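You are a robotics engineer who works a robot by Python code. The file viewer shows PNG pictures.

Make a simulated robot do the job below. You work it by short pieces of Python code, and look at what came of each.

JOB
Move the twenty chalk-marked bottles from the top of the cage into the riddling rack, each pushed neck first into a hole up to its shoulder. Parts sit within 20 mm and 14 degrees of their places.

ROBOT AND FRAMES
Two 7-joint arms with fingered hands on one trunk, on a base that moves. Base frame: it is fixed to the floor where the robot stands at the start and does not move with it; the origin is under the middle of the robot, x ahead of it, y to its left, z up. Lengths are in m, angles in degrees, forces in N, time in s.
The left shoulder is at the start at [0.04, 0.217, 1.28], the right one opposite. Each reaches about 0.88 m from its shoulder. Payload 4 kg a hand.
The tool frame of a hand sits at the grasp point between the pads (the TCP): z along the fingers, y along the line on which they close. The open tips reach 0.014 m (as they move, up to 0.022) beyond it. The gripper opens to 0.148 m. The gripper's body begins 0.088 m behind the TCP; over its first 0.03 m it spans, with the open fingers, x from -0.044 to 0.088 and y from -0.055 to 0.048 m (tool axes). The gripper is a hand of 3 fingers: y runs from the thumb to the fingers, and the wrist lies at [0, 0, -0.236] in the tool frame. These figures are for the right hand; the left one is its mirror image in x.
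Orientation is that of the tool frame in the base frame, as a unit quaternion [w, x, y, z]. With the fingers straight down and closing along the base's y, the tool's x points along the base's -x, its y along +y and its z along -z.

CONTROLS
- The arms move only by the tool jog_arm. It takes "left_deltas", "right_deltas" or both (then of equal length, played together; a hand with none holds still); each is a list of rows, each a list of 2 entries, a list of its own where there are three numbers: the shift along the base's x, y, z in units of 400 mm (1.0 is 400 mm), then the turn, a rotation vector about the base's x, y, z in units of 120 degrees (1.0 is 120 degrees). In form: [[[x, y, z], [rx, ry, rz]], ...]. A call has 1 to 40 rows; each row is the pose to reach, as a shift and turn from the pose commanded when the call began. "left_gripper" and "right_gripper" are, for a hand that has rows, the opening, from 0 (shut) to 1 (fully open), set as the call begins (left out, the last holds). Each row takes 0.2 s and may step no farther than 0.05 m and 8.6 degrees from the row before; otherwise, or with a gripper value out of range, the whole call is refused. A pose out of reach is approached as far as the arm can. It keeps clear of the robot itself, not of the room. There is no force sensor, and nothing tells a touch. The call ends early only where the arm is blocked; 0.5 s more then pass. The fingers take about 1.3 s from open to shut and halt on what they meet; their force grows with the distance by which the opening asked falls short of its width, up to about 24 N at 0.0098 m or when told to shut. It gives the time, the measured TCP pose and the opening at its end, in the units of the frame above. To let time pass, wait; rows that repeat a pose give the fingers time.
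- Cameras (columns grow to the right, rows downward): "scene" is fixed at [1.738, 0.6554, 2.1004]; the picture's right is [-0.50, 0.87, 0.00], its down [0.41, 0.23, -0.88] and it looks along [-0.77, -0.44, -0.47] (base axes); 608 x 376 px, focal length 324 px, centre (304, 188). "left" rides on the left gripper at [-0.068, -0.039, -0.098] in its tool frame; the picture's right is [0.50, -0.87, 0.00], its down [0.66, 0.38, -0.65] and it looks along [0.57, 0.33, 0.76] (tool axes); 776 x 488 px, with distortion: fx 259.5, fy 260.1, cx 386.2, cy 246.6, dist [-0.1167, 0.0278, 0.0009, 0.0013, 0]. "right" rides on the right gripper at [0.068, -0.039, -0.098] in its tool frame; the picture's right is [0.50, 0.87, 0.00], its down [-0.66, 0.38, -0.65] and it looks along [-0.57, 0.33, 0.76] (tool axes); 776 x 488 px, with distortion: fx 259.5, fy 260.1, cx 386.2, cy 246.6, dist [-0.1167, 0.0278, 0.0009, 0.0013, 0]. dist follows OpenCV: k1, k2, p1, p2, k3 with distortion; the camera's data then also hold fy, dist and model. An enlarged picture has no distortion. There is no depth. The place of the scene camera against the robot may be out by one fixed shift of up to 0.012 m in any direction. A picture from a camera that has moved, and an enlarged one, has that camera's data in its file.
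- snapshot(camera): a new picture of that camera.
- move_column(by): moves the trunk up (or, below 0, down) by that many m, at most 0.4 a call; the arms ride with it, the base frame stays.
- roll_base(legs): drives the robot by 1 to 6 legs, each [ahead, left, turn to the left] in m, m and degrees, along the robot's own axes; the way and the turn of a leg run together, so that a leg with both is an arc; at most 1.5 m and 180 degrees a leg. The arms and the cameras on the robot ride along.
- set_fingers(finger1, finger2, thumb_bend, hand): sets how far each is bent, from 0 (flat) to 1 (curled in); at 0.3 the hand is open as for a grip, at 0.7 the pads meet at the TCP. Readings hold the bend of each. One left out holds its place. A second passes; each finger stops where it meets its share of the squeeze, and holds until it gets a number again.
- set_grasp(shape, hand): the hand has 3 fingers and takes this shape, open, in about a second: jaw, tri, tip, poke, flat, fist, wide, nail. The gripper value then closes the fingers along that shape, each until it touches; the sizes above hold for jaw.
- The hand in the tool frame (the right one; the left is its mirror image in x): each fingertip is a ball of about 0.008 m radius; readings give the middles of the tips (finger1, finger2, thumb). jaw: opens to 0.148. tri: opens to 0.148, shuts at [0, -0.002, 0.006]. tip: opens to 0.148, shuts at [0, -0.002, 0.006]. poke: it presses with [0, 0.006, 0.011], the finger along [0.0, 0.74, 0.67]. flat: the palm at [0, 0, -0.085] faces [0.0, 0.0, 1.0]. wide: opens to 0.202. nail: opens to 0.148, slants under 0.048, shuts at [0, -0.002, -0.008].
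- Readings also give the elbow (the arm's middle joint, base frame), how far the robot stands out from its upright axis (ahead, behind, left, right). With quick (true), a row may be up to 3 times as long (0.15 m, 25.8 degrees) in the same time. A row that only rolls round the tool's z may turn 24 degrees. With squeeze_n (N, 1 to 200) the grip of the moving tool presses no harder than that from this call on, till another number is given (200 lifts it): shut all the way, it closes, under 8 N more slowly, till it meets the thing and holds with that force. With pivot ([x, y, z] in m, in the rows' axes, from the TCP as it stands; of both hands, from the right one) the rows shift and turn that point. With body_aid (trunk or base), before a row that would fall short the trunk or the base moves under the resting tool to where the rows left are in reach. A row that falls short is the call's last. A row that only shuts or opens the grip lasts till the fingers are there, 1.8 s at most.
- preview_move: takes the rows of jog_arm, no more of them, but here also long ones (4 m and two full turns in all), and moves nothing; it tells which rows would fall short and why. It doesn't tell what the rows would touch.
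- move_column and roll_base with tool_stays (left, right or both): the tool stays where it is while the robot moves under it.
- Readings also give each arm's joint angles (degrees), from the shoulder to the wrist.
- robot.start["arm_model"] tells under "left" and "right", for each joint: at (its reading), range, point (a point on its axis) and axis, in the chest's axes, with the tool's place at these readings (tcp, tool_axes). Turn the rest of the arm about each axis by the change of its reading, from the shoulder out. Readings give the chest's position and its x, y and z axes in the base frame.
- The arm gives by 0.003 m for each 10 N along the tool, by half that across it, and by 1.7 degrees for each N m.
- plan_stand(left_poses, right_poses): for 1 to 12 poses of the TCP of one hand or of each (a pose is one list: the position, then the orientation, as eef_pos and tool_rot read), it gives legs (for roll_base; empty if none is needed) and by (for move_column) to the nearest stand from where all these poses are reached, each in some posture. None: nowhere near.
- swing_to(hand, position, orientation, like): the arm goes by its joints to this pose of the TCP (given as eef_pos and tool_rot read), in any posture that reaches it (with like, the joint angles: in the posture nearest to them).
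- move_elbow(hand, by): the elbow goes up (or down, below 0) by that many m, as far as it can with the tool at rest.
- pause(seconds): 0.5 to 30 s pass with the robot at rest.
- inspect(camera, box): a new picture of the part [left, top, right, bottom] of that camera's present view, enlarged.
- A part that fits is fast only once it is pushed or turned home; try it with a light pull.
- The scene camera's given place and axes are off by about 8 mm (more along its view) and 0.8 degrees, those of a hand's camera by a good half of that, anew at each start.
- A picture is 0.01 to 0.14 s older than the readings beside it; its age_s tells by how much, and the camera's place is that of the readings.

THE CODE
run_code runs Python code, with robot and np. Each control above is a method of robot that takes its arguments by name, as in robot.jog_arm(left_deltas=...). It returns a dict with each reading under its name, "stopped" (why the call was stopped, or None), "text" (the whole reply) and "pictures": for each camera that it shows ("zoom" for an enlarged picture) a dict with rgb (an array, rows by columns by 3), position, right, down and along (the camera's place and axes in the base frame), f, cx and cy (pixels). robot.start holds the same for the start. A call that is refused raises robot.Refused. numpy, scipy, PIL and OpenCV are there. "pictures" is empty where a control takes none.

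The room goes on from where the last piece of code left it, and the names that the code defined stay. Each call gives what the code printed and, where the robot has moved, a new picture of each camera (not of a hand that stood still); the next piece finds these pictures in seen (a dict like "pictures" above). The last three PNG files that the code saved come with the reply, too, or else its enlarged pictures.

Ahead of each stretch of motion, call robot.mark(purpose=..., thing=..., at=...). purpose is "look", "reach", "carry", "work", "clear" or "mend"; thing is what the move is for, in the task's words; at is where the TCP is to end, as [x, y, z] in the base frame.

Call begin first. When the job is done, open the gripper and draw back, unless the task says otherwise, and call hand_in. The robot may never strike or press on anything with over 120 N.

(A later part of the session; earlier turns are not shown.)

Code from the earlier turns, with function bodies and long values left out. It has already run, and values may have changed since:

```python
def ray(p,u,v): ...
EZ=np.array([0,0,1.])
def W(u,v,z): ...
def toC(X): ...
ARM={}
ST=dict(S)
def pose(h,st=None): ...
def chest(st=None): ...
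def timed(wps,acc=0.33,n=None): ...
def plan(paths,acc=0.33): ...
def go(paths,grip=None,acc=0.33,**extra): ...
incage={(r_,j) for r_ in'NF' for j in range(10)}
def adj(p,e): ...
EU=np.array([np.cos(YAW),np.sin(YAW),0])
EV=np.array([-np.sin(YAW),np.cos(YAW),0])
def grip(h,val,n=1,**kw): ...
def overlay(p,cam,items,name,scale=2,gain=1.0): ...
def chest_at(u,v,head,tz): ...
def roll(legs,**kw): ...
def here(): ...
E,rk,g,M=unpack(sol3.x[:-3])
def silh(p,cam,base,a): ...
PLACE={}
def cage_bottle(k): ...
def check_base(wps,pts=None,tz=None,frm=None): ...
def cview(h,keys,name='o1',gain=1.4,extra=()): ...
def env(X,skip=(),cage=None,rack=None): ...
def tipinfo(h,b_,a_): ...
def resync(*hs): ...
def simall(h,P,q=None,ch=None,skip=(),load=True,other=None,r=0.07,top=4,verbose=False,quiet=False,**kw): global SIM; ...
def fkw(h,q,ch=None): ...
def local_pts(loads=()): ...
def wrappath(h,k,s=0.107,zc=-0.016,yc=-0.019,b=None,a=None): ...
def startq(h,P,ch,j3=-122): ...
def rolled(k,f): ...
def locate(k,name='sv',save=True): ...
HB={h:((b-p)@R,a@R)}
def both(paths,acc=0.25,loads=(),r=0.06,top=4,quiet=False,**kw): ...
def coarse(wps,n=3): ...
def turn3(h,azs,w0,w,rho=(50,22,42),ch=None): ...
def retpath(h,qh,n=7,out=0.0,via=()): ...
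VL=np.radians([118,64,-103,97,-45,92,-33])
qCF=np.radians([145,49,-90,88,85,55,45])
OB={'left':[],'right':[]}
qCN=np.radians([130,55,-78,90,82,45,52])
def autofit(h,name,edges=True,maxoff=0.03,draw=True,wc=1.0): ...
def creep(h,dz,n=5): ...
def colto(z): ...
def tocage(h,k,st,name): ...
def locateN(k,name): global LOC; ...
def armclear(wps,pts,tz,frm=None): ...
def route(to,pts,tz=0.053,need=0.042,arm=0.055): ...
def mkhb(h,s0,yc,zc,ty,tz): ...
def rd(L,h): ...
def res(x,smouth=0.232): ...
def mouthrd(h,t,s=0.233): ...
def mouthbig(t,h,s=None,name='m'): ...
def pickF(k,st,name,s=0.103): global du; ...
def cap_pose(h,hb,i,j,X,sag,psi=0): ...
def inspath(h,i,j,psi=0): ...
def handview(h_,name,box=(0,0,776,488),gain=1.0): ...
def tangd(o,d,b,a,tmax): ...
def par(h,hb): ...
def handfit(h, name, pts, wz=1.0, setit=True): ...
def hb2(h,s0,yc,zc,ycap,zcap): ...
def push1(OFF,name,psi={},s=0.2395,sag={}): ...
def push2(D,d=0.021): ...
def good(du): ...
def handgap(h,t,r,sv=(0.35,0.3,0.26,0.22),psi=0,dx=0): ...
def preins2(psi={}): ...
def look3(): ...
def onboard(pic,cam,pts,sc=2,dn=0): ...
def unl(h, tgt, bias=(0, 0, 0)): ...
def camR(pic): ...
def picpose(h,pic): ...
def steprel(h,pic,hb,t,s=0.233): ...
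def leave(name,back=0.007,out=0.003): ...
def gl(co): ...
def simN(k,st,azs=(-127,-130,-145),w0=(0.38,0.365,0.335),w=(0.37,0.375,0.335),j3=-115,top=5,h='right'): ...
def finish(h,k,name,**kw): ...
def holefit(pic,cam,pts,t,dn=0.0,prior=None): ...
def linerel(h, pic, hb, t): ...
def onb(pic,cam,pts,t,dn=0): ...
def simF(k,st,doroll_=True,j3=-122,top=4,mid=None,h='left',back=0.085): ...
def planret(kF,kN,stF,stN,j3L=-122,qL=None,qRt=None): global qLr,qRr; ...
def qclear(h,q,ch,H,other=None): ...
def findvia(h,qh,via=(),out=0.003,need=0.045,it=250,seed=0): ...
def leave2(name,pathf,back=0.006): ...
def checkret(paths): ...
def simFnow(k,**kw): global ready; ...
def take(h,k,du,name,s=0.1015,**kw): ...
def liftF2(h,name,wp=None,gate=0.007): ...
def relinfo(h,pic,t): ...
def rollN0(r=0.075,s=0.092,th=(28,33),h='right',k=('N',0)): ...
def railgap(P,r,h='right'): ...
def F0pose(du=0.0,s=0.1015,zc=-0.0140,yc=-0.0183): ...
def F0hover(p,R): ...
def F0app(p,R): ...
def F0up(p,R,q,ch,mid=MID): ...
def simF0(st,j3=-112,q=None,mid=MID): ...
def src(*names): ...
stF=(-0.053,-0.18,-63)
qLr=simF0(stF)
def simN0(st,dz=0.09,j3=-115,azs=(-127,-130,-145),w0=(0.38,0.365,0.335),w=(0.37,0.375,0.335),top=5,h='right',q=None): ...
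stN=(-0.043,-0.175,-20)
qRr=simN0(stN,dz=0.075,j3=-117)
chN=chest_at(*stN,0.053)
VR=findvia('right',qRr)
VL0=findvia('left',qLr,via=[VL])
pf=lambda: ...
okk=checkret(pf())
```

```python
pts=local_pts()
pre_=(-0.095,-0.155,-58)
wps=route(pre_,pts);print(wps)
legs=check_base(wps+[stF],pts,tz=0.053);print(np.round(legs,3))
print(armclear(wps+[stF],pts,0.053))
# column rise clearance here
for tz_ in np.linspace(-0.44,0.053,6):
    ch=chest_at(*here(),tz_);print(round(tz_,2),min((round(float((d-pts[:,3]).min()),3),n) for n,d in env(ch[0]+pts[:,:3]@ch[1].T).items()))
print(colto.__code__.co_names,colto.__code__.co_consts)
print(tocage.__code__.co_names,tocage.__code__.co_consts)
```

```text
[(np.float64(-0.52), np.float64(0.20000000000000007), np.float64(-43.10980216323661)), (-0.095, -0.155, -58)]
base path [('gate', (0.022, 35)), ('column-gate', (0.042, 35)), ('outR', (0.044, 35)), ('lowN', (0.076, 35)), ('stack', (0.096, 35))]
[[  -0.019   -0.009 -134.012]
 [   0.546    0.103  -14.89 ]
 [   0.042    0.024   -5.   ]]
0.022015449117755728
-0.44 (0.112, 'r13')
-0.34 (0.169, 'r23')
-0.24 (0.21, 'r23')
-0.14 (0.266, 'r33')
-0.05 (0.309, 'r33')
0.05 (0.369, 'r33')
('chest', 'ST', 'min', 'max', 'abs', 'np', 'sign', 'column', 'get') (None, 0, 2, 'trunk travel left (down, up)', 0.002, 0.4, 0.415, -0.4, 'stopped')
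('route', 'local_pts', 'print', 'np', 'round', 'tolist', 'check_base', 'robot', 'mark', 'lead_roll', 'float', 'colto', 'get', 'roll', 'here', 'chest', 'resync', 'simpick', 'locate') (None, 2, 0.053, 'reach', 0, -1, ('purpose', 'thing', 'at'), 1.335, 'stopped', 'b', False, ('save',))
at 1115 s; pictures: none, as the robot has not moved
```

```python
robot.mark(purpose='reach',thing='bottle 19',at=[float(x) for x in F0pose()[0]])
r=colto(1.333);print(chest()[0])
legs=check_base(wps,local_pts())
r=roll(legs);print(here(),r.get('stopped'))
if not r.get('stopped'):
    legs=check_base([stF],local_pts());print(np.round(legs,3))
    r=roll(legs);print(here(),r.get('stopped'))
resync()
simF0(here(),q=np.radians(ST['left_joint angles']))
du=locate(('F',0),'b');print(du)
```

```text
trunk [-0.407, 0.098] t 1120.7
trunk [-0.502, 0.004] t 1122.5
[-0.4934  0.2525  1.3304]
base path [('gate', (0.048, 23)), ('outR', (0.07, 23)), ('column-gate', (0.084, 23)), ('lowN', (0.093, 23)), ('railL', (0.109, 10))]
base (array([-0.0877, -0.156 ]), np.float64(-57.18190518124806)) [-0.0989, -0.1477, -60.9] out [0.538, 0.276, 0.573, 0.404] t 1132.3
(np.float64(-0.0877068526456217), np.float64(-0.15596201438342255), np.float64(-57.18190518124806)) None
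base path [('gate', (0.021, 11)), ('column-gate', (0.042, 11)), ('outR', (0.044, 11)), ('lowN', (0.075, 11)), ('stack', (0.095, 11))]
[[ 0.038  0.018 -5.818]]
base (array([-0.0501, -0.1823]), np.float64(-62.87040524251515)) [-0.0671, -0.1738, -66.9] out [0.54, 0.276, 0.574, 0.404] t 1134.1
(np.float64(-0.050069298781450416), np.float64(-0.1823465488664222), np.float64(-62.87040524251515)) None
(np.float64(-0.050069298781450416), np.float64(-0.1823465488664222), np.float64(-62.87040524251515)) [ 144.   55. -115.   70. -125.  146.  -71.]
   wrap m (19.0, 6, 0) 0.0001 [115, 49, -112, 46, -120, 124, -75] q4min 44.0 [('hand-F0', 0.002), ('hand-lowF', 0.004), ('arm-gate', 0.02), ('hand-railR', 0.036), ('hand-lowN', 0.047), ('hand-stack', 0.049)]
   up m (15.9, 6, 8) 0.0001 [134, 48, -72, 88, 82, 44, 47] q4min 43.0 [('bot-N0', (-0.001, 0)), ('arm-gate', (0.02, 0)), ('bot-stack', (0.034, 0)), ('hand-railR', (0.037, 0)), ('hand-stack', (0.053, 0))] thumb 0.35 fingers 0.26 axial -1.00..-0.00
   bot-N0 by row [-0.001, 0.001, 0.008, 0.02, 0.04, 0.067, 0.094, 0.116, 0.122, 0.112]
('F', 0) cap area 0.82 miss 1.8 mm, shift along u -0.7 mm
-0.0006794568636158261
at 1134 s; pictures: scene, right, left, o2.png
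```

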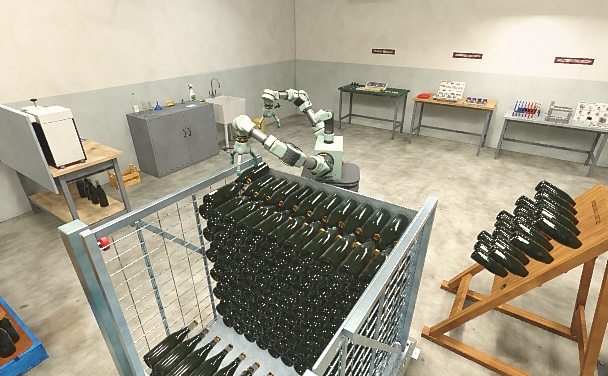

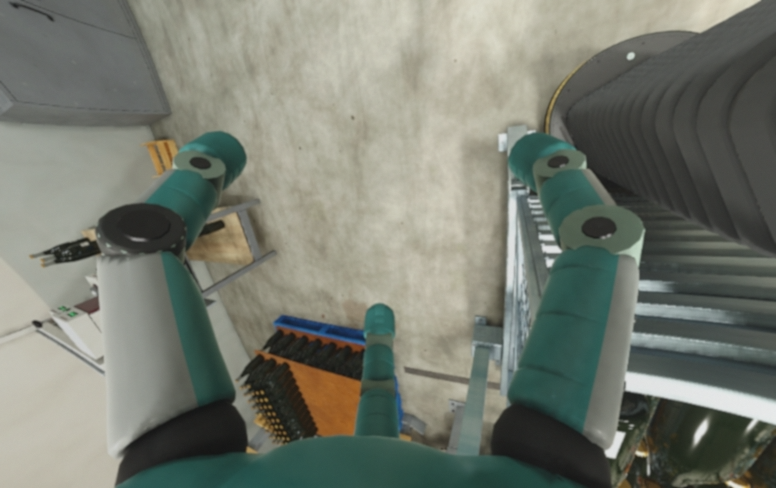

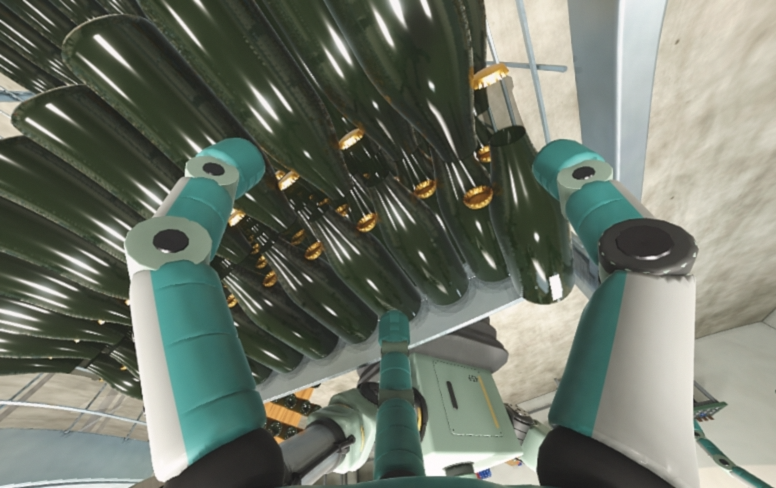

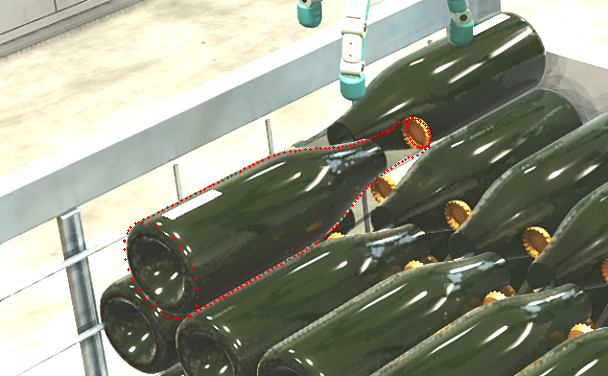

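```python
h='left';k=('F',0)
p,R=F0pose(du*0.85)
robot.mark(purpose='reach',thing='bottle 19',at=[float(x) for x in p])
both({h:F0app(p,R)},acc=0.2,r=0.08,top=6)
assert SIM['res']['arm-gate'][0]>0.012 and SIM['margin'][0]>12
r=go({h:F0app(p,R)},grip={h:0.97},acc=0.2)
if not r.get('stopped'):
    b,a=cage_bottle(k);b=b+0.85*du*EU
    r=grip(h,0.0);tipinfo(h,b,a);p,R=pose(h);HB[h]=((b-p)@R,a@R);print(HB[h][0]+0.1015*HB[h][1])
print(ST['left_gripper_width'],ST['left_fingertips'],ST['left_bend'])
```

```text
{'deg': [116, 49, -112, 46, -121, 125, -76], 'err': 0.0001, 'margin': (19.7, 6, 0), 'dq': 5, 'n': 13, 'elb': [0.5, -0.21, 1.43], 'clear': [('hand-F0', (0.002, 12, 23)), ('hand-lowF', (0.004, 12, 10)), ('arm-gate', (0.018, 12, 0)), ('hand-railR', (0.036, 6, 20)), ('hand-lowN', (0.047, 12, 0)), ('hand-stack', (0.049, 12, 0))]}
left C [ 0.6664 -0.4266  1.2525] err(tool) mm [2.6 0.6 0.8] deg [-0.11  0.12  0.14] w 0.1441 q [116.7, 50.2, -111.9, 48.2, -120.7, 124.8, -74.9] elb [ 0.495  -0.2017  1.4367] t 1137.2
left C [ 0.6666 -0.4266  1.253 ] err(tool) mm [2.4 0.6 0.3] deg [ 0.11 -0.   -0.09] w 0.0989 q [116.7, 50.2, -111.9, 48.2, -120.6, 124.8, -74.9] elb [ 0.495  -0.2017  1.4367] t 1140.3
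  tips [[-0.0384, 0.0243, 0.0063], [0.0417, 0.0249, 0.0061], [-0.0001, -0.0782, 0.0052]] [0.5, 0.48, 0.35]
s 0.065 r 0.0479 dir [ 0.    0.9  -0.43] [-0.    0.9   0.43]
s 0.146 r 0.0483 dir [ 0.    0.91 -0.42] [-0.    0.91  0.42]
s 0.104 r 0.0624 dir [ 0.   -0.95 -0.31] [ 0.   -0.95  0.31]
[-0.0023 -0.0189 -0.0143]
0.0989 [[-0.0384, 0.0243, 0.0063], [0.0417, 0.0249, 0.0061], [-0.0001, -0.0782, 0.0052]] [0.5, 0.48, 0.35]
at 1141 s; pictures: scene, left
```

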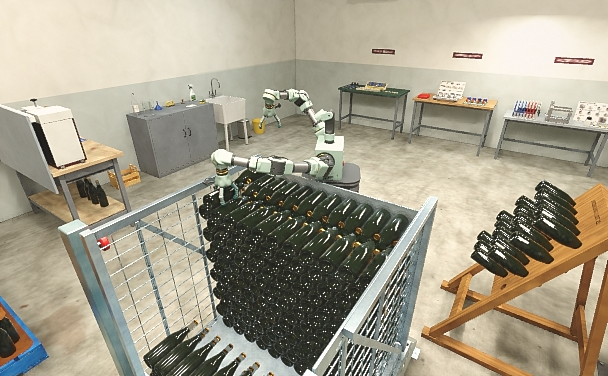

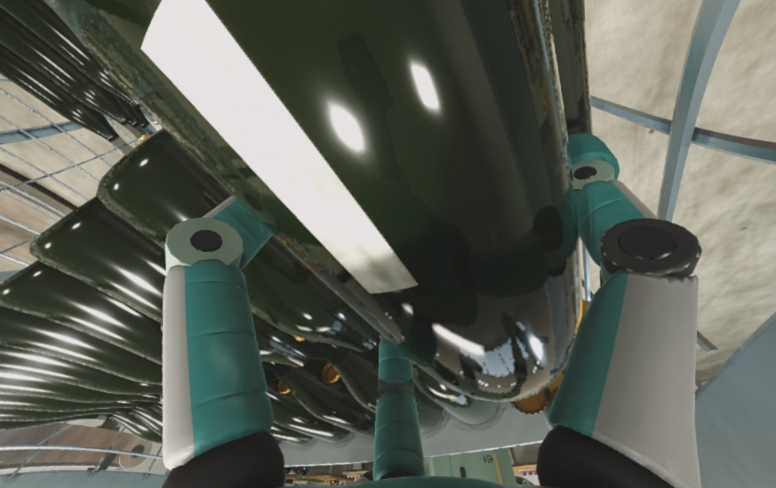

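```python
robot.mark(purpose='carry',thing='bottle 19',at=[float(x) for x in fkw('left',qCF)[0]])
creep('left',0.002,6)
```

```text
0.002 0.0791 [[-0.0242, 0.0253, 0.0041], [0.0247, 0.0242, 0.0047], [0.0, -0.068, 0.0042]] [0.57, 0.57, 0.42] [ 0.6673 -0.4291  1.2522] 1142.5
at 1142 s; pictures: scene, left
```

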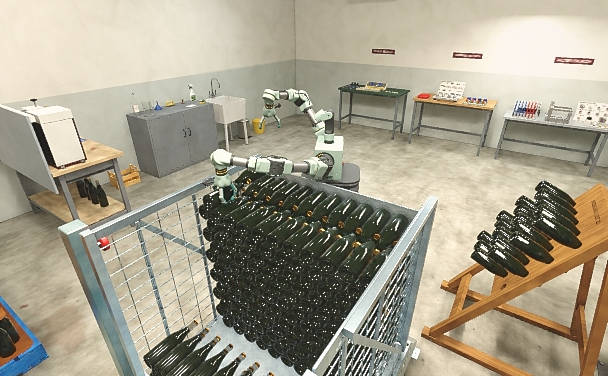

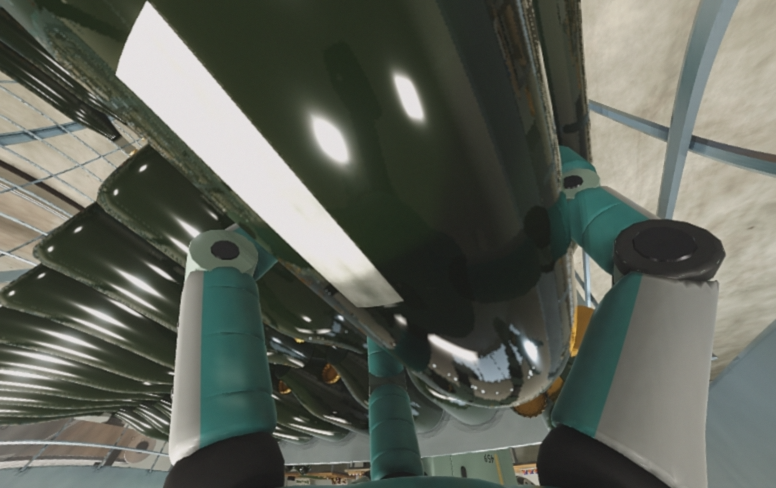

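```python
h='left'
HB[h]=mkhb(h,0.1015,-0.019,-0.017,0,0)
incage.discard(('F',0));OB[h]=[]
wp=F0up(*pose(h),np.radians(ST['left_joint angles']),chest())
ok_=liftF2(h,'bottle 19',wp=wp)
autofit('left','a')
print(ST['left_gripper_width'],ST['left_fingertips'])
```

```text
{'deg': [135, 48, -73, 88, 82, 44, 47], 'err': 0.0001, 'margin': (15.6, 6, 9), 'dq': 11, 'n': 36, 'elb': [0.47, -0.17, 1.52], 'clear': [('bot-N0', (-0.004, 0, 3)), ('bot-lowF', (-0.001, 0, 0)), ('hand-lowF', (0.006, 0, 10)), ('arm-gate', (0.018, 35, 0)), ('bot-lowN', (0.027, 0, 3)), ('bot-stack', (0.033, 0, 0)), ('hand-railR', (0.035, 0, 25))]}
   thumb 0.35 fingers 0.26 axial -1.00..-0.00
left C [ 0.2902 -0.306   1.9556] err(tool) mm [-1.   1.2  1.2] deg [ 0.15 -0.32  0.01] w 0.0716 q [131.3, 47.4, -66.2, 87.7, 78.9, 39.8, 49.8] elb [ 0.4672 -0.1755  1.5195] t 1151.2
[[-0.011, 0.0172, -0.0012], [0.01, 0.0204, -0.0015], [-0.001, -0.0672, 0.004]]
left cap 0.48 edges 8
left s0 0.1033 yc,zc [-0.0219 -0.0305] tilt y,z [-3.  4.] cap [ 0.2129 -0.0332 -0.0157] rms 0.3
0.0716 [[-0.011, 0.0172, -0.0012], [0.01, 0.0204, -0.0015], [-0.001, -0.0672, 0.004]]
at 1151 s; pictures: scene, left, oa.png
```

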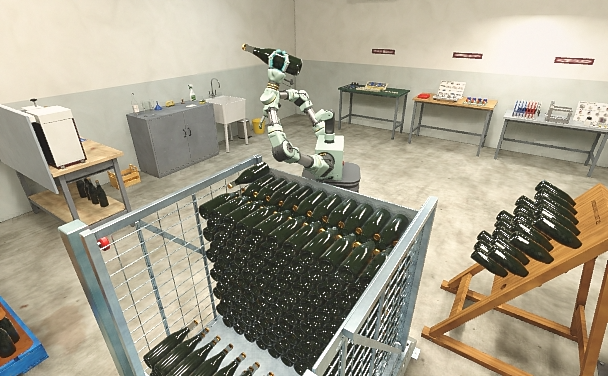

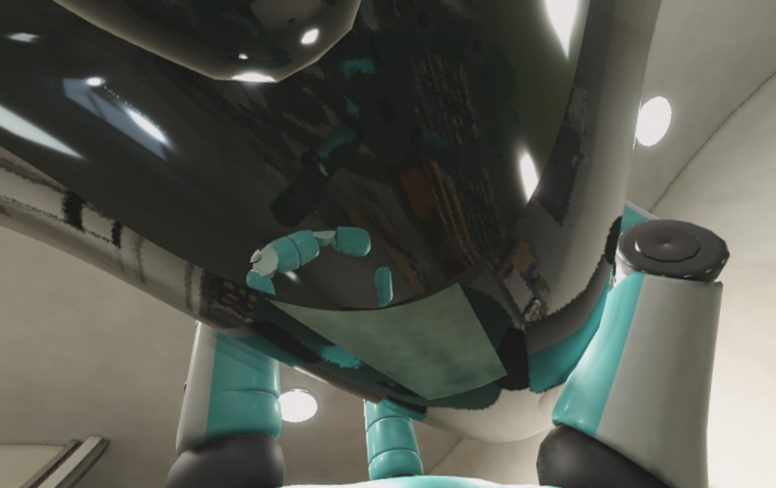

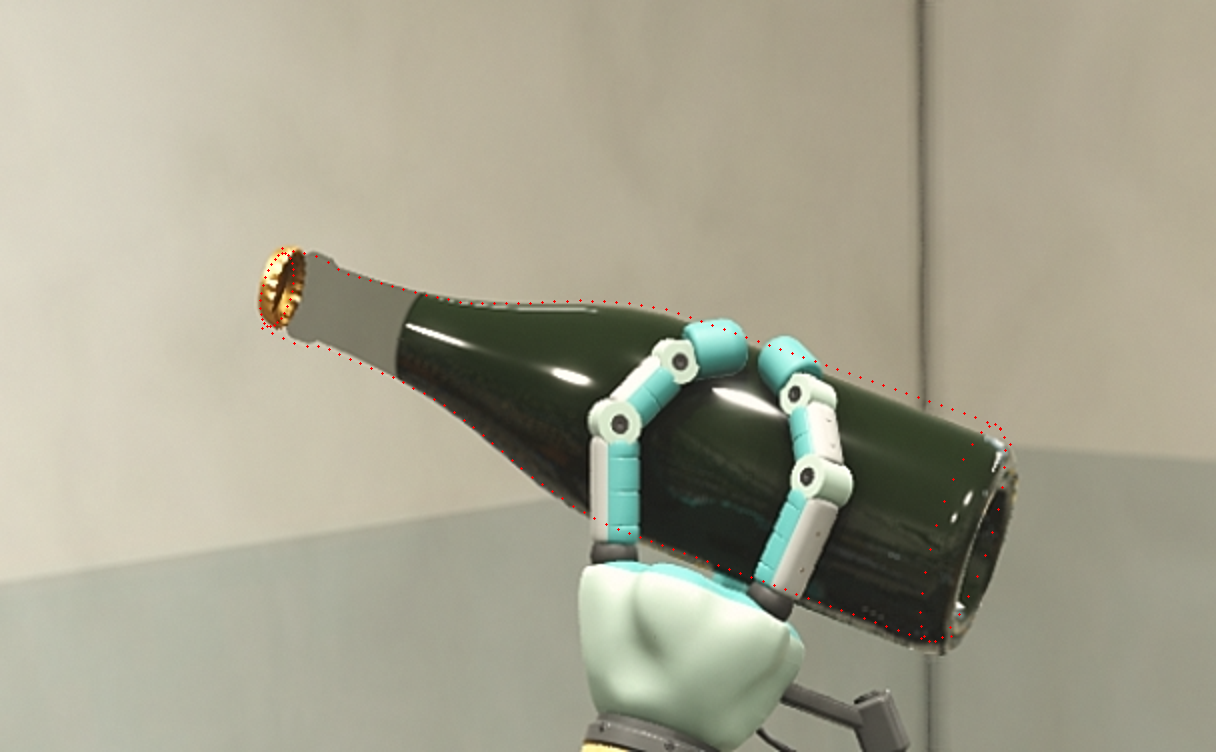

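```python
h='left'
print(HB[h])
pts=local_pts(('left',))
legs=check_base([stN],pts);print(np.round(legs,3))
legs=check_base([(-0.05,-0.175,-20)],pts);print(np.round(legs,3))
du=locate(('N',0),'b');print(du)
print(toC(pose('right')[0]))
```

```text
(array([-0.1029, -0.0164, -0.0376]), array([ 0.9962, -0.053 ,  0.0692]))
base path [('gate', (0.024, 0)), ('column-gate', (0.032, 11)), ('outR', (0.043, 0)), ('lowN', (0.076, 0)), ('railR', (0.096, 8))]
[[ 0.003  0.011 42.87 ]]
base path [('gate', (0.025, 0)), ('column-gate', (0.039, 6)), ('outR', (0.043, 0)), ('lowN', (0.076, 0)), ('railR', (0.096, 8))]
[[-0.002  0.007 42.87 ]]
('N', 0) cap area 0.63 miss 0.0 mm, shift along u 1.1 mm
0.0010544618406936768
[-0.0367 -0.6936  1.4588]
at 1151 s; pictures: o2.png
```

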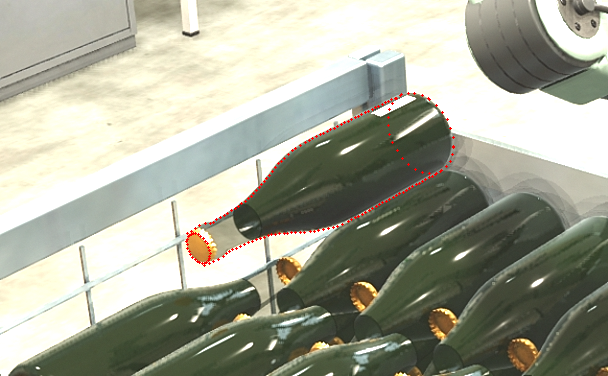

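```python
stN=(-0.047,-0.177,-20)
legs=check_base([stN],local_pts(('left',)))
app,rl=rollN0(0.074,0.091,(28,33))
robot.mark(purpose='reach',thing='bottle 20',at=[float(x) for x in app[-1][0]])
r=roll(legs);print(here(),r.get('stopped'));resync()
print(toC(pose('right')[0]),ST['left_gripper_width'],ST['left_fingertips'])
q=np.radians(ST['right_joint angles'])
simN0(here(),q=q)
both({'right':app+rl},acc=0.15,loads=('left',),r=0.074,skip=(('N',0),),top=5)
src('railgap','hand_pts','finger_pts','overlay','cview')
```

```text
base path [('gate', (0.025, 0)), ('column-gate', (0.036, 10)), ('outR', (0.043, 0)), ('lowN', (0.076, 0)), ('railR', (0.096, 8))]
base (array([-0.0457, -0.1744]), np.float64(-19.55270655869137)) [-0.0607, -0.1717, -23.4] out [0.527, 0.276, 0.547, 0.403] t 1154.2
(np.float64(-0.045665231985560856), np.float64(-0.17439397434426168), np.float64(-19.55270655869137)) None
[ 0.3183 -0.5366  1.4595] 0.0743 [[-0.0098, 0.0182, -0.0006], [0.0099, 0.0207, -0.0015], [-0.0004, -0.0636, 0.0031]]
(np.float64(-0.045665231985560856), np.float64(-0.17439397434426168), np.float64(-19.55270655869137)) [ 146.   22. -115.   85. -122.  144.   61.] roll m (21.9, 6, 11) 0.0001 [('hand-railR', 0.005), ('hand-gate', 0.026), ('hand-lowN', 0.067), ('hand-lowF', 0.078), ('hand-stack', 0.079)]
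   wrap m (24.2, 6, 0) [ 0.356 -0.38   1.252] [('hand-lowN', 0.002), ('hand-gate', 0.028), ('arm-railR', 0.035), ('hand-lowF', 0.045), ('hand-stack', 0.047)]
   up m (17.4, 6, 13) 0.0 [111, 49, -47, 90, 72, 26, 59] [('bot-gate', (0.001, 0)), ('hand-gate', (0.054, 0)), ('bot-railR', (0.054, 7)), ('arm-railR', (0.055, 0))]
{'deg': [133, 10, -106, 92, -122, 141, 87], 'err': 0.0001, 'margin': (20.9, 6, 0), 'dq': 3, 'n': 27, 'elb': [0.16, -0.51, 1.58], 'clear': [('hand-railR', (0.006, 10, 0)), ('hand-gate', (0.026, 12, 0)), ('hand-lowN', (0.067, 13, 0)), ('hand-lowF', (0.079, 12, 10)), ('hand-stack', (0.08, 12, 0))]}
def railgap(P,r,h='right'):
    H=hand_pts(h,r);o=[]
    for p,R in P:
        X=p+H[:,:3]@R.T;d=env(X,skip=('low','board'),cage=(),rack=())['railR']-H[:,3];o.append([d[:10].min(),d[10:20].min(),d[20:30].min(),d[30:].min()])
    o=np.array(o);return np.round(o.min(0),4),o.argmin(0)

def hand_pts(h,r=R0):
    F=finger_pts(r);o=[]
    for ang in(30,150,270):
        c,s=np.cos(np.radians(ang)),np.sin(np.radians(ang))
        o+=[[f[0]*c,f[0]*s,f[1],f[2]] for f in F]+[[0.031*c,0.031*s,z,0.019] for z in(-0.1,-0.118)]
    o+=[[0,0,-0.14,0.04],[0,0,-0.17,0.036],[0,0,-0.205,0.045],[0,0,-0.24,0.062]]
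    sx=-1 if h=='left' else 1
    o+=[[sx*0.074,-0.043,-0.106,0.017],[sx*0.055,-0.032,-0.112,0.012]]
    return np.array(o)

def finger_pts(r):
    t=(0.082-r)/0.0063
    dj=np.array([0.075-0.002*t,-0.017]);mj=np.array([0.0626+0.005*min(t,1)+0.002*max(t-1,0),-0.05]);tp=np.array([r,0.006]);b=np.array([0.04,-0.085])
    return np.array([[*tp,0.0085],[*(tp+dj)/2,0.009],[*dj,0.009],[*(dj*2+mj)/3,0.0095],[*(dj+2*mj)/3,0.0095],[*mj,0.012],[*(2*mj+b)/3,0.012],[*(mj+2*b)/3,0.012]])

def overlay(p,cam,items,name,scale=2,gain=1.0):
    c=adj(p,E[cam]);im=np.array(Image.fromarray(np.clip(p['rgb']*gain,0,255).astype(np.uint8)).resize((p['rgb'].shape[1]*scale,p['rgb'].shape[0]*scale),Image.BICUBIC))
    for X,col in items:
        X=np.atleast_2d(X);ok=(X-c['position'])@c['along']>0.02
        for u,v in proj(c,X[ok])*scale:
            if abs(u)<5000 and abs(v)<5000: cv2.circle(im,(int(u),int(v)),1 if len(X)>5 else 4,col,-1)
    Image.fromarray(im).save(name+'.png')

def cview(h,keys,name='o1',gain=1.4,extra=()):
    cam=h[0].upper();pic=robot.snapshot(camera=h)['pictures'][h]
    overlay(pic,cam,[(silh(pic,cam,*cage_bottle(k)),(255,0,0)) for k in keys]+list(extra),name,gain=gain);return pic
at 1154 s; pictures: scene, right, left
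```

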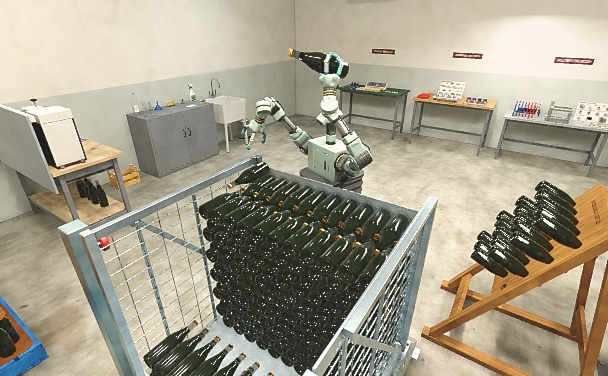

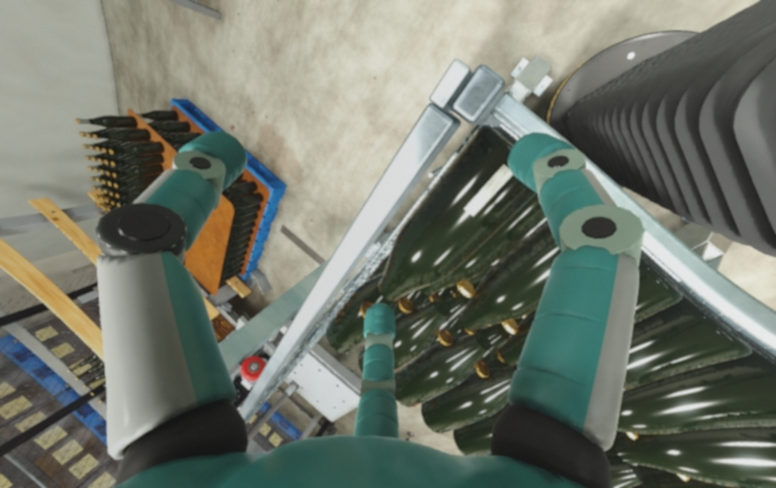

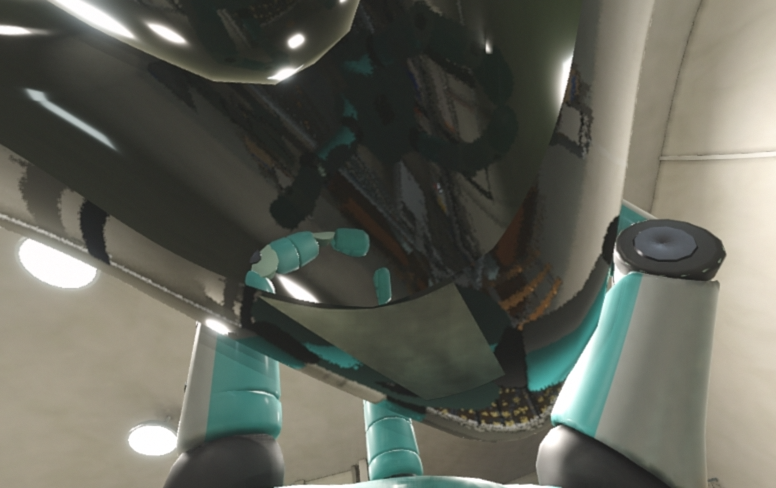

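```python
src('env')
us=np.linspace(0.24,0.7,120)
ex_=[(np.array([W(u,v_,z_) for u in us]),col) for v_,z_,col in((-0.552,1.335,(0,255,0)),(-0.552,1.292,(0,0,255)),(-0.580,1.335,(255,0,255)))]
pic=cview('right',[('N',0)],name='oa',gain=1.1,extra=ex_)
pz=robot.inspect(camera='right',box=[300,50,560,300])['pictures']['zoom']
overlay(pz,'R',[(silh(pz,'R',*cage_bottle(('N',0))),(255,0,0))]+ex_,'ob',gain=1.1,scale=2)
print(pz['rgb'].shape)
```

```text
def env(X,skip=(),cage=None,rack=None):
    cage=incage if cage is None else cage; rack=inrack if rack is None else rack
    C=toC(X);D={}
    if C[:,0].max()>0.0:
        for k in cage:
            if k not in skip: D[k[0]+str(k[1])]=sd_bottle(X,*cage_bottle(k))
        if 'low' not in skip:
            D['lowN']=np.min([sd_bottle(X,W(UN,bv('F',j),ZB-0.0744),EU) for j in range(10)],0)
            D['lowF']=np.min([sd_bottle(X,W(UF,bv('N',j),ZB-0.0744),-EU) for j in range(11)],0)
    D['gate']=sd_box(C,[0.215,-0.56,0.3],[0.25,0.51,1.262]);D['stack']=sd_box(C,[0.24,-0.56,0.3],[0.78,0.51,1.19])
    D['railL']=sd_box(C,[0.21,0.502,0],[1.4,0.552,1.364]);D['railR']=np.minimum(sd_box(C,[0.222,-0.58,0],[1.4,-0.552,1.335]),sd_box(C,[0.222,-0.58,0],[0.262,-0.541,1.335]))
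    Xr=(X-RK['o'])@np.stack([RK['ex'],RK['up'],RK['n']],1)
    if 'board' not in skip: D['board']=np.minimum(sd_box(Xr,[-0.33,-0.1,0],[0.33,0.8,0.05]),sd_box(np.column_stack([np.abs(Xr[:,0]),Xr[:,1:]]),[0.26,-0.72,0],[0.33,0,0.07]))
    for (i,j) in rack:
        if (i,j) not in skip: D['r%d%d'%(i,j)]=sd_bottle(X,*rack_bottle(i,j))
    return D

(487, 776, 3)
at 1154 s; pictures: oa.png, ob.png
```

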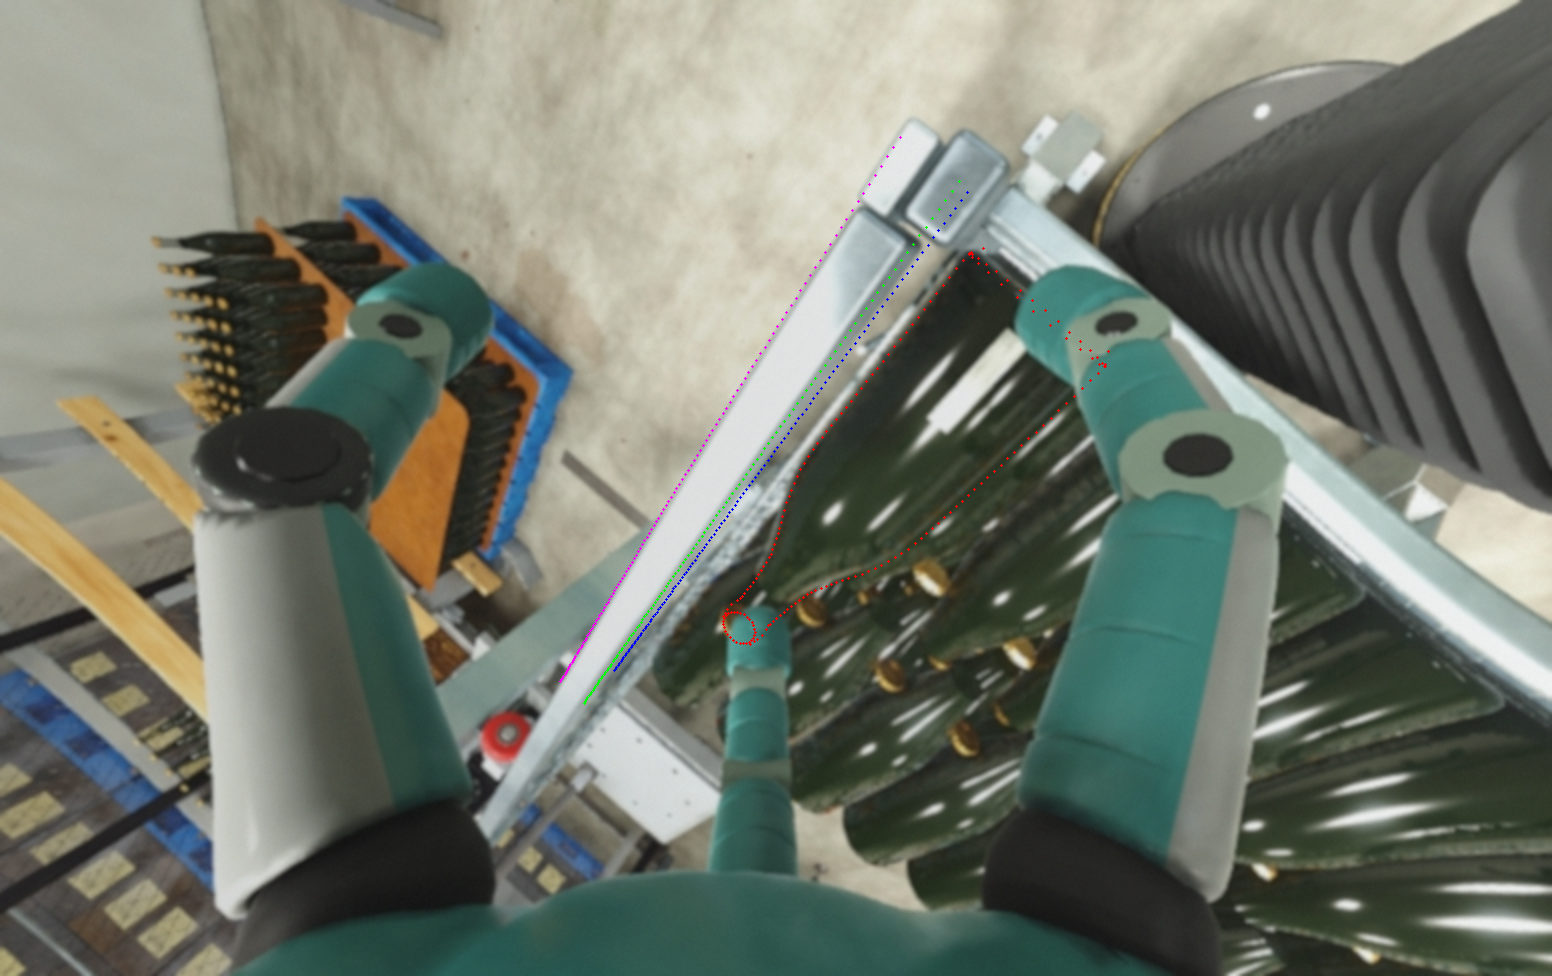

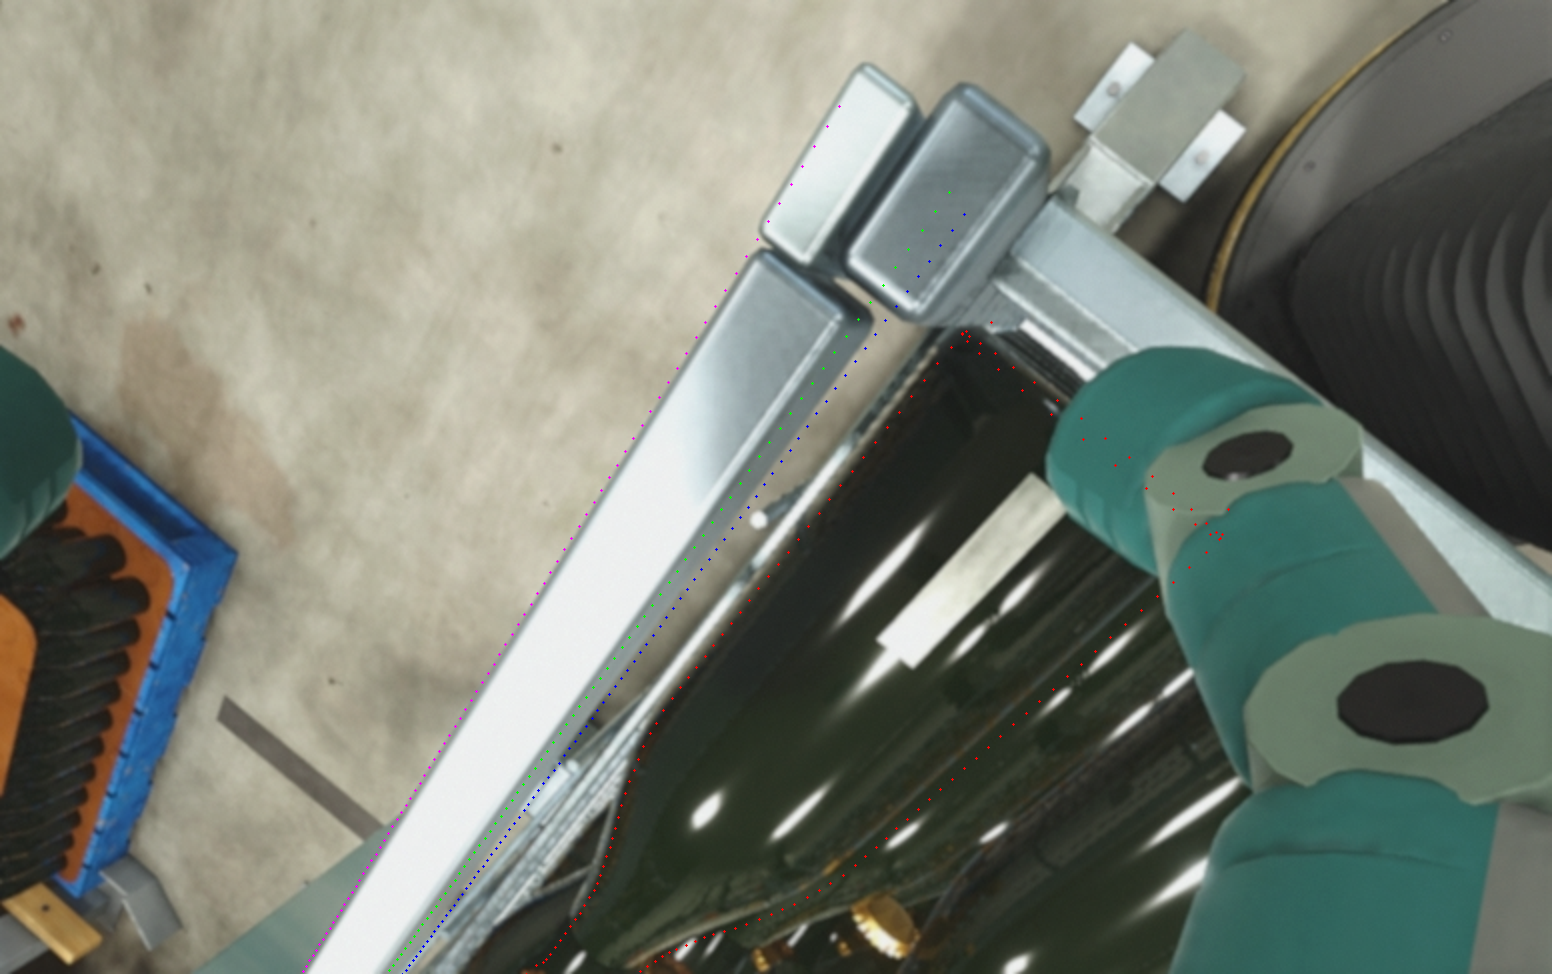

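```python
P=plan({'right':app+rl},0.15)['right']
r_=0.074
for i,(p_,R_m) in enumerate(P):
    if i%2==0 or 8<i<16:
        f1=p_+R_m@np.array([r_*0.866,r_/2,0.006]);f2=p_+R_m@np.array([-r_*0.866,r_/2,0.006]);tb=p_+R_m@np.array([0,-r_,0.006])
        print(i,np.round(toC(f1),3),np.round(toC(f2),3),np.round(toC(tb),3))
print(railgap(P,0.074))
# wire top
c=adj(pz,E['R']);o1,d1=ray(c,759/2,520/2)
ps=robot.inspect(camera='scene',box=[215,145,285,195])['pictures']['zoom']
Xs=np.array([o1+d1*t for t in np.linspace(0.15,0.35,41)])
overlay(ps,'S',[(Xs,(255,0,0))],'oa',gain=1.1,scale=2)
print(np.round([toC(x) for x in Xs[::4]],3))
```

```text
0 [ 0.256 -0.508  1.431] [ 0.385 -0.507  1.431] [ 0.321 -0.606  1.482]
2 [ 0.268 -0.512  1.4  ] [ 0.397 -0.512  1.4  ] [ 0.333 -0.61   1.451]
4 [ 0.281 -0.519  1.358] [ 0.409 -0.519  1.358] [ 0.345 -0.617  1.41 ]
6 [ 0.281 -0.527  1.332] [ 0.409 -0.527  1.332] [ 0.345 -0.625  1.384]
8 [ 0.281 -0.535  1.308] [ 0.409 -0.535  1.308] [ 0.345 -0.633  1.36 ]
9 [ 0.281 -0.537  1.298] [ 0.409 -0.537  1.298] [ 0.345 -0.635  1.35 ]
10 [ 0.281 -0.537  1.29 ] [ 0.409 -0.537  1.29 ] [ 0.345 -0.635  1.342]
11 [ 0.281 -0.534  1.284] [ 0.409 -0.534  1.284] [ 0.345 -0.632  1.336]
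12 [ 0.281 -0.53   1.278] [ 0.409 -0.53   1.278] [ 0.345 -0.628  1.33 ]
13 [ 0.281 -0.522  1.284] [ 0.409 -0.522  1.284] [ 0.345 -0.62   1.337]
14 [ 0.281 -0.514  1.291] [ 0.409 -0.514  1.291] [ 0.345 -0.611  1.344]
15 [ 0.281 -0.505  1.298] [ 0.409 -0.505  1.298] [ 0.345 -0.602  1.352]
16 [ 0.281 -0.496  1.304] [ 0.409 -0.496  1.304] [ 0.345 -0.593  1.359]
18 [ 0.281 -0.477  1.314] [ 0.409 -0.477  1.314] [ 0.345 -0.572  1.37 ]
20 [ 0.281 -0.455  1.319] [ 0.409 -0.455  1.319] [ 0.345 -0.55   1.377]
22 [ 0.281 -0.433  1.32 ] [ 0.409 -0.433  1.32 ] [ 0.345 -0.527  1.379]
24 [ 0.281 -0.411  1.322] [ 0.409 -0.411  1.322] [ 0.345 -0.505  1.383]
26 [ 0.281 -0.401  1.338] [ 0.409 -0.401  1.338] [ 0.345 -0.494  1.399]
(array([0.0064, 0.0064, 0.0187, 0.0628]), array([10, 10, 16, 12]))
[[ 0.29  -0.535  1.416]
 [ 0.296 -0.537  1.397]
 [ 0.301 -0.539  1.378]
 [ 0.307 -0.541  1.358]
 [ 0.312 -0.543  1.339]
 [ 0.318 -0.545  1.32 ]
 [ 0.323 -0.546  1.301]
 [ 0.329 -0.548  1.282]
 [ 0.334 -0.55   1.263]
 [ 0.34  -0.552  1.244]
 [ 0.346 -0.554  1.224]]
at 1154 s; pictures: oa.png
```

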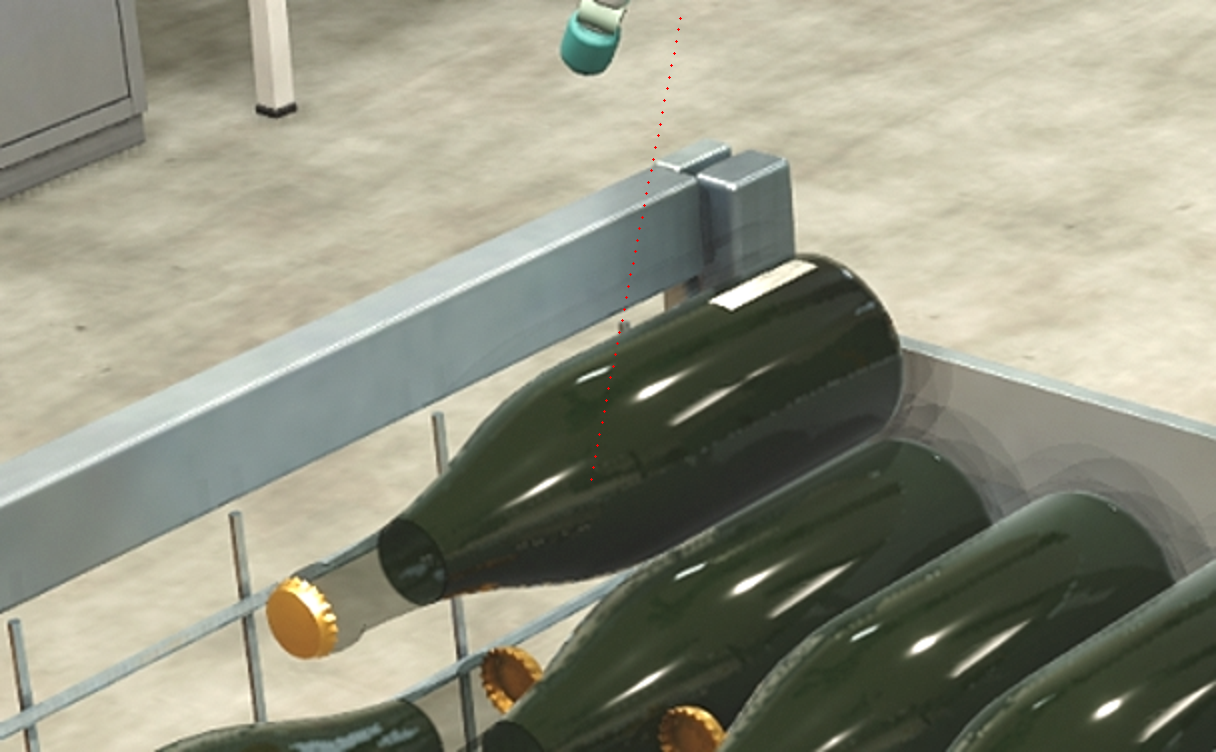

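```python
k=('N',0)
robot.mark(purpose='work',thing='bottle 20',at=[float(x) for x in rl[-1][0]])
r=go({'right':app+rl},grip={'right':0.895},acc=0.15)
print(r.get('stopped'),ST['right_fingertips'])
PLACE[k]=rolled(k,1);du=locate(k,'b');print(du,locateN(k,'b'))
```

```text
right C [ 0.343  -0.4306  1.3646] err(tool) mm [ 2.  -2.4  0.2] deg [ 0.14  0.02 -0.06] w 0.1315 q [133.3, 10.2, -105.3, 94.0, -122.7, 142.1, 87.8] elb [ 0.1609 -0.517   1.5803] t 1161.0
None [[0.064, 0.0375, 0.0062], [-0.0642, 0.0366, 0.0065], [0.0, -0.0746, 0.0056]]
('N', 0) cap area 0.88 miss 0.3 mm, shift along u -2.0 mm
('N', 0) face [198.8 250.6] area 0.65 miss 0.4 du 2.9
-0.002042308866130211 0.002928384987167146
at 1161 s; pictures: scene, right, o2.png
```

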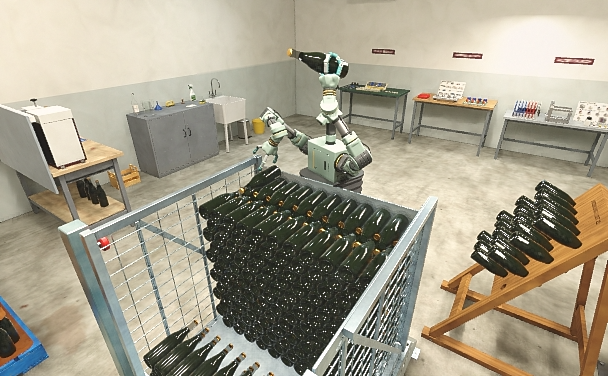

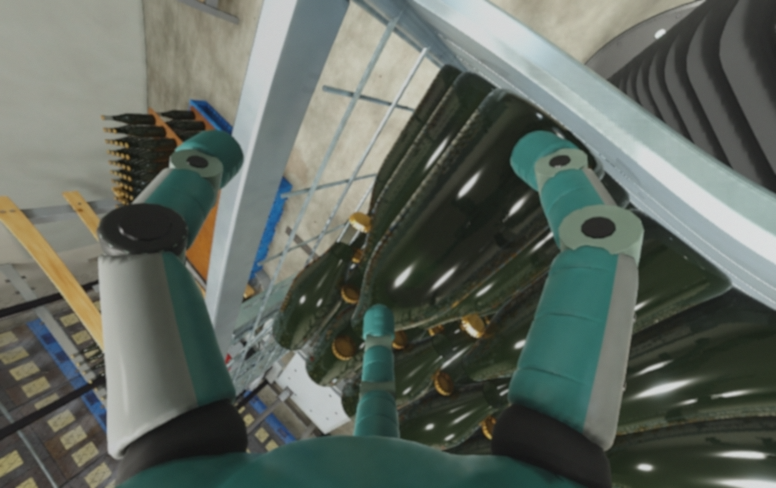

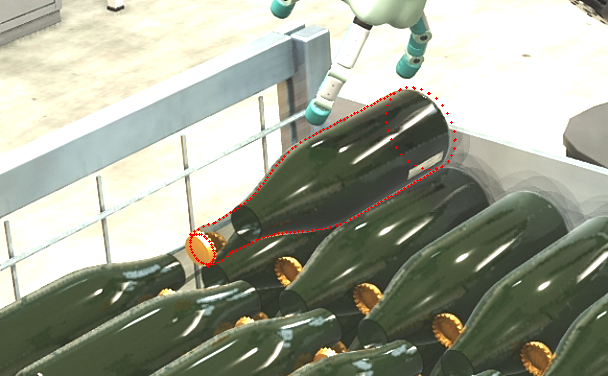

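```python
du=0.004
robot.mark(purpose='reach',thing='bottle 20',at=[float(x) for x in wrappath('right',k,b=cage_bottle(k)[0],a=cage_bottle(k)[1],s=0.102)[-1][0]])
try:
    ok_=take('right',k,du,'bottle 20',s=0.102)
except AssertionError as e:
    print('assert',e);ok_=None
print(ok_,ST['right_gripper_width'],ST['right_fingertips'],ST['left_gripper_width'])
```

```text
{'deg': [105, 22, -82, 100, -117, 125, 107], 'err': 0.0001, 'margin': (22.7, 6, 0), 'dq': 3, 'n': 16, 'elb': [0.2, -0.6, 1.43], 'clear': [('hand-N0', (0.001, 15, 23)), ('hand-lowN', (0.002, 15, 0)), ('hand-gate', (0.032, 15, 0)), ('arm-railR', (0.039, 15, 5))]}
right C [ 0.3588 -0.3786  1.2507] err(tool) mm [ 2.6 -0.3 -0. ] deg [0.14 0.25 0.08] w 0.1432 q [104.4, 21.0, -80.6, 100.5, -119.1, 127.0, 107.7] elb [ 0.2021 -0.6038  1.4269] t 1165.2
right C [ 0.3586 -0.3809  1.2513] err(tool) mm [ 2.8 -2.7 -0.6] deg [-0.44 -0.07  0.31] w 0.0858 q [104.1, 21.5, -80.1, 100.6, -119.0, 126.7, 107.8] elb [ 0.1996 -0.6084  1.4243] t 1169.6
  tips [[0.0305, 0.0238, 0.0054], [-0.0341, 0.0243, 0.0049], [0.0001, -0.0707, 0.0057]] [0.54, 0.52, 0.39]
s 0.071 r 0.0469 dir [-0.    0.89 -0.45] [0.01 0.89 0.46]
s 0.135 r 0.0467 dir [-0.    0.9  -0.44] [0.01 0.89 0.45]
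s 0.101 r 0.0574 dir [-0.   -0.92 -0.39] [-0.01 -0.92  0.38]
[-0.001  -0.0176 -0.0162]
0.002 0.0857 [[0.0311, 0.0218, 0.0049], [-0.0341, 0.0243, 0.0049], [0.0, -0.0716, 0.0049]] [0.54, 0.52, 0.39] [ 0.3598 -0.3806  1.2516] 1171.2
right C [ 0.3615 -0.3799  1.2735] err(tool) mm [ 1.9 -1.7 -0.8] deg [0.14 0.25 0.08] w 0.0831 q [107.2, 20.8, -80.6, 98.5, -117.6, 128.5, 105.6] elb [ 0.1982 -0.6012  1.4405] t 1173.6
span 0.09405
{'deg': [111, 49, -47, 90, 73, 26, 59], 'err': 0.0, 'margin': (17.2, 6, 13), 'dq': 8, 'n': 35, 'elb': [0.05, -0.72, 1.45], 'clear': [('bot-gate', (0.005, 0, 0)), ('bot-lowN', (0.022, 0, 0)), ('hand-lowN', (0.032, 0, 10)), ('bot-lowF', (0.05, 0, 3)), ('bot-railR', (0.053, 7, 0))]}
   thumb 0.54 fingers -0.00 axial -0.00..0.90
right C [ 0.1814 -0.5646  1.9071] err(tool) mm [ 0.1  2.4 -1.7] deg [-0.02 -0.11  0.03] w 0.0765 q [105.9, 44.7, -34.1, 91.5, 66.9, 15.5, 64.4] elb [ 0.073  -0.7095  1.4313] t 1182.1
[[0.0182, 0.0192, 0.0005], [-0.0207, 0.0221, 0.0021], [-0.0002, -0.0676, 0.0048]]
right cap 0.58 edges 8
right s0 0.1020 yc,zc [-0.023  -0.0269] tilt y,z [-1.   3.2] cap [-0.2147 -0.0266 -0.0147] rms 0.2
True 0.0765 [[0.0182, 0.0192, 0.0005], [-0.0207, 0.0221, 0.0021], [-0.0002, -0.0676, 0.0048]] 0.0733
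at 1182 s; pictures: scene, right, oa.png
```

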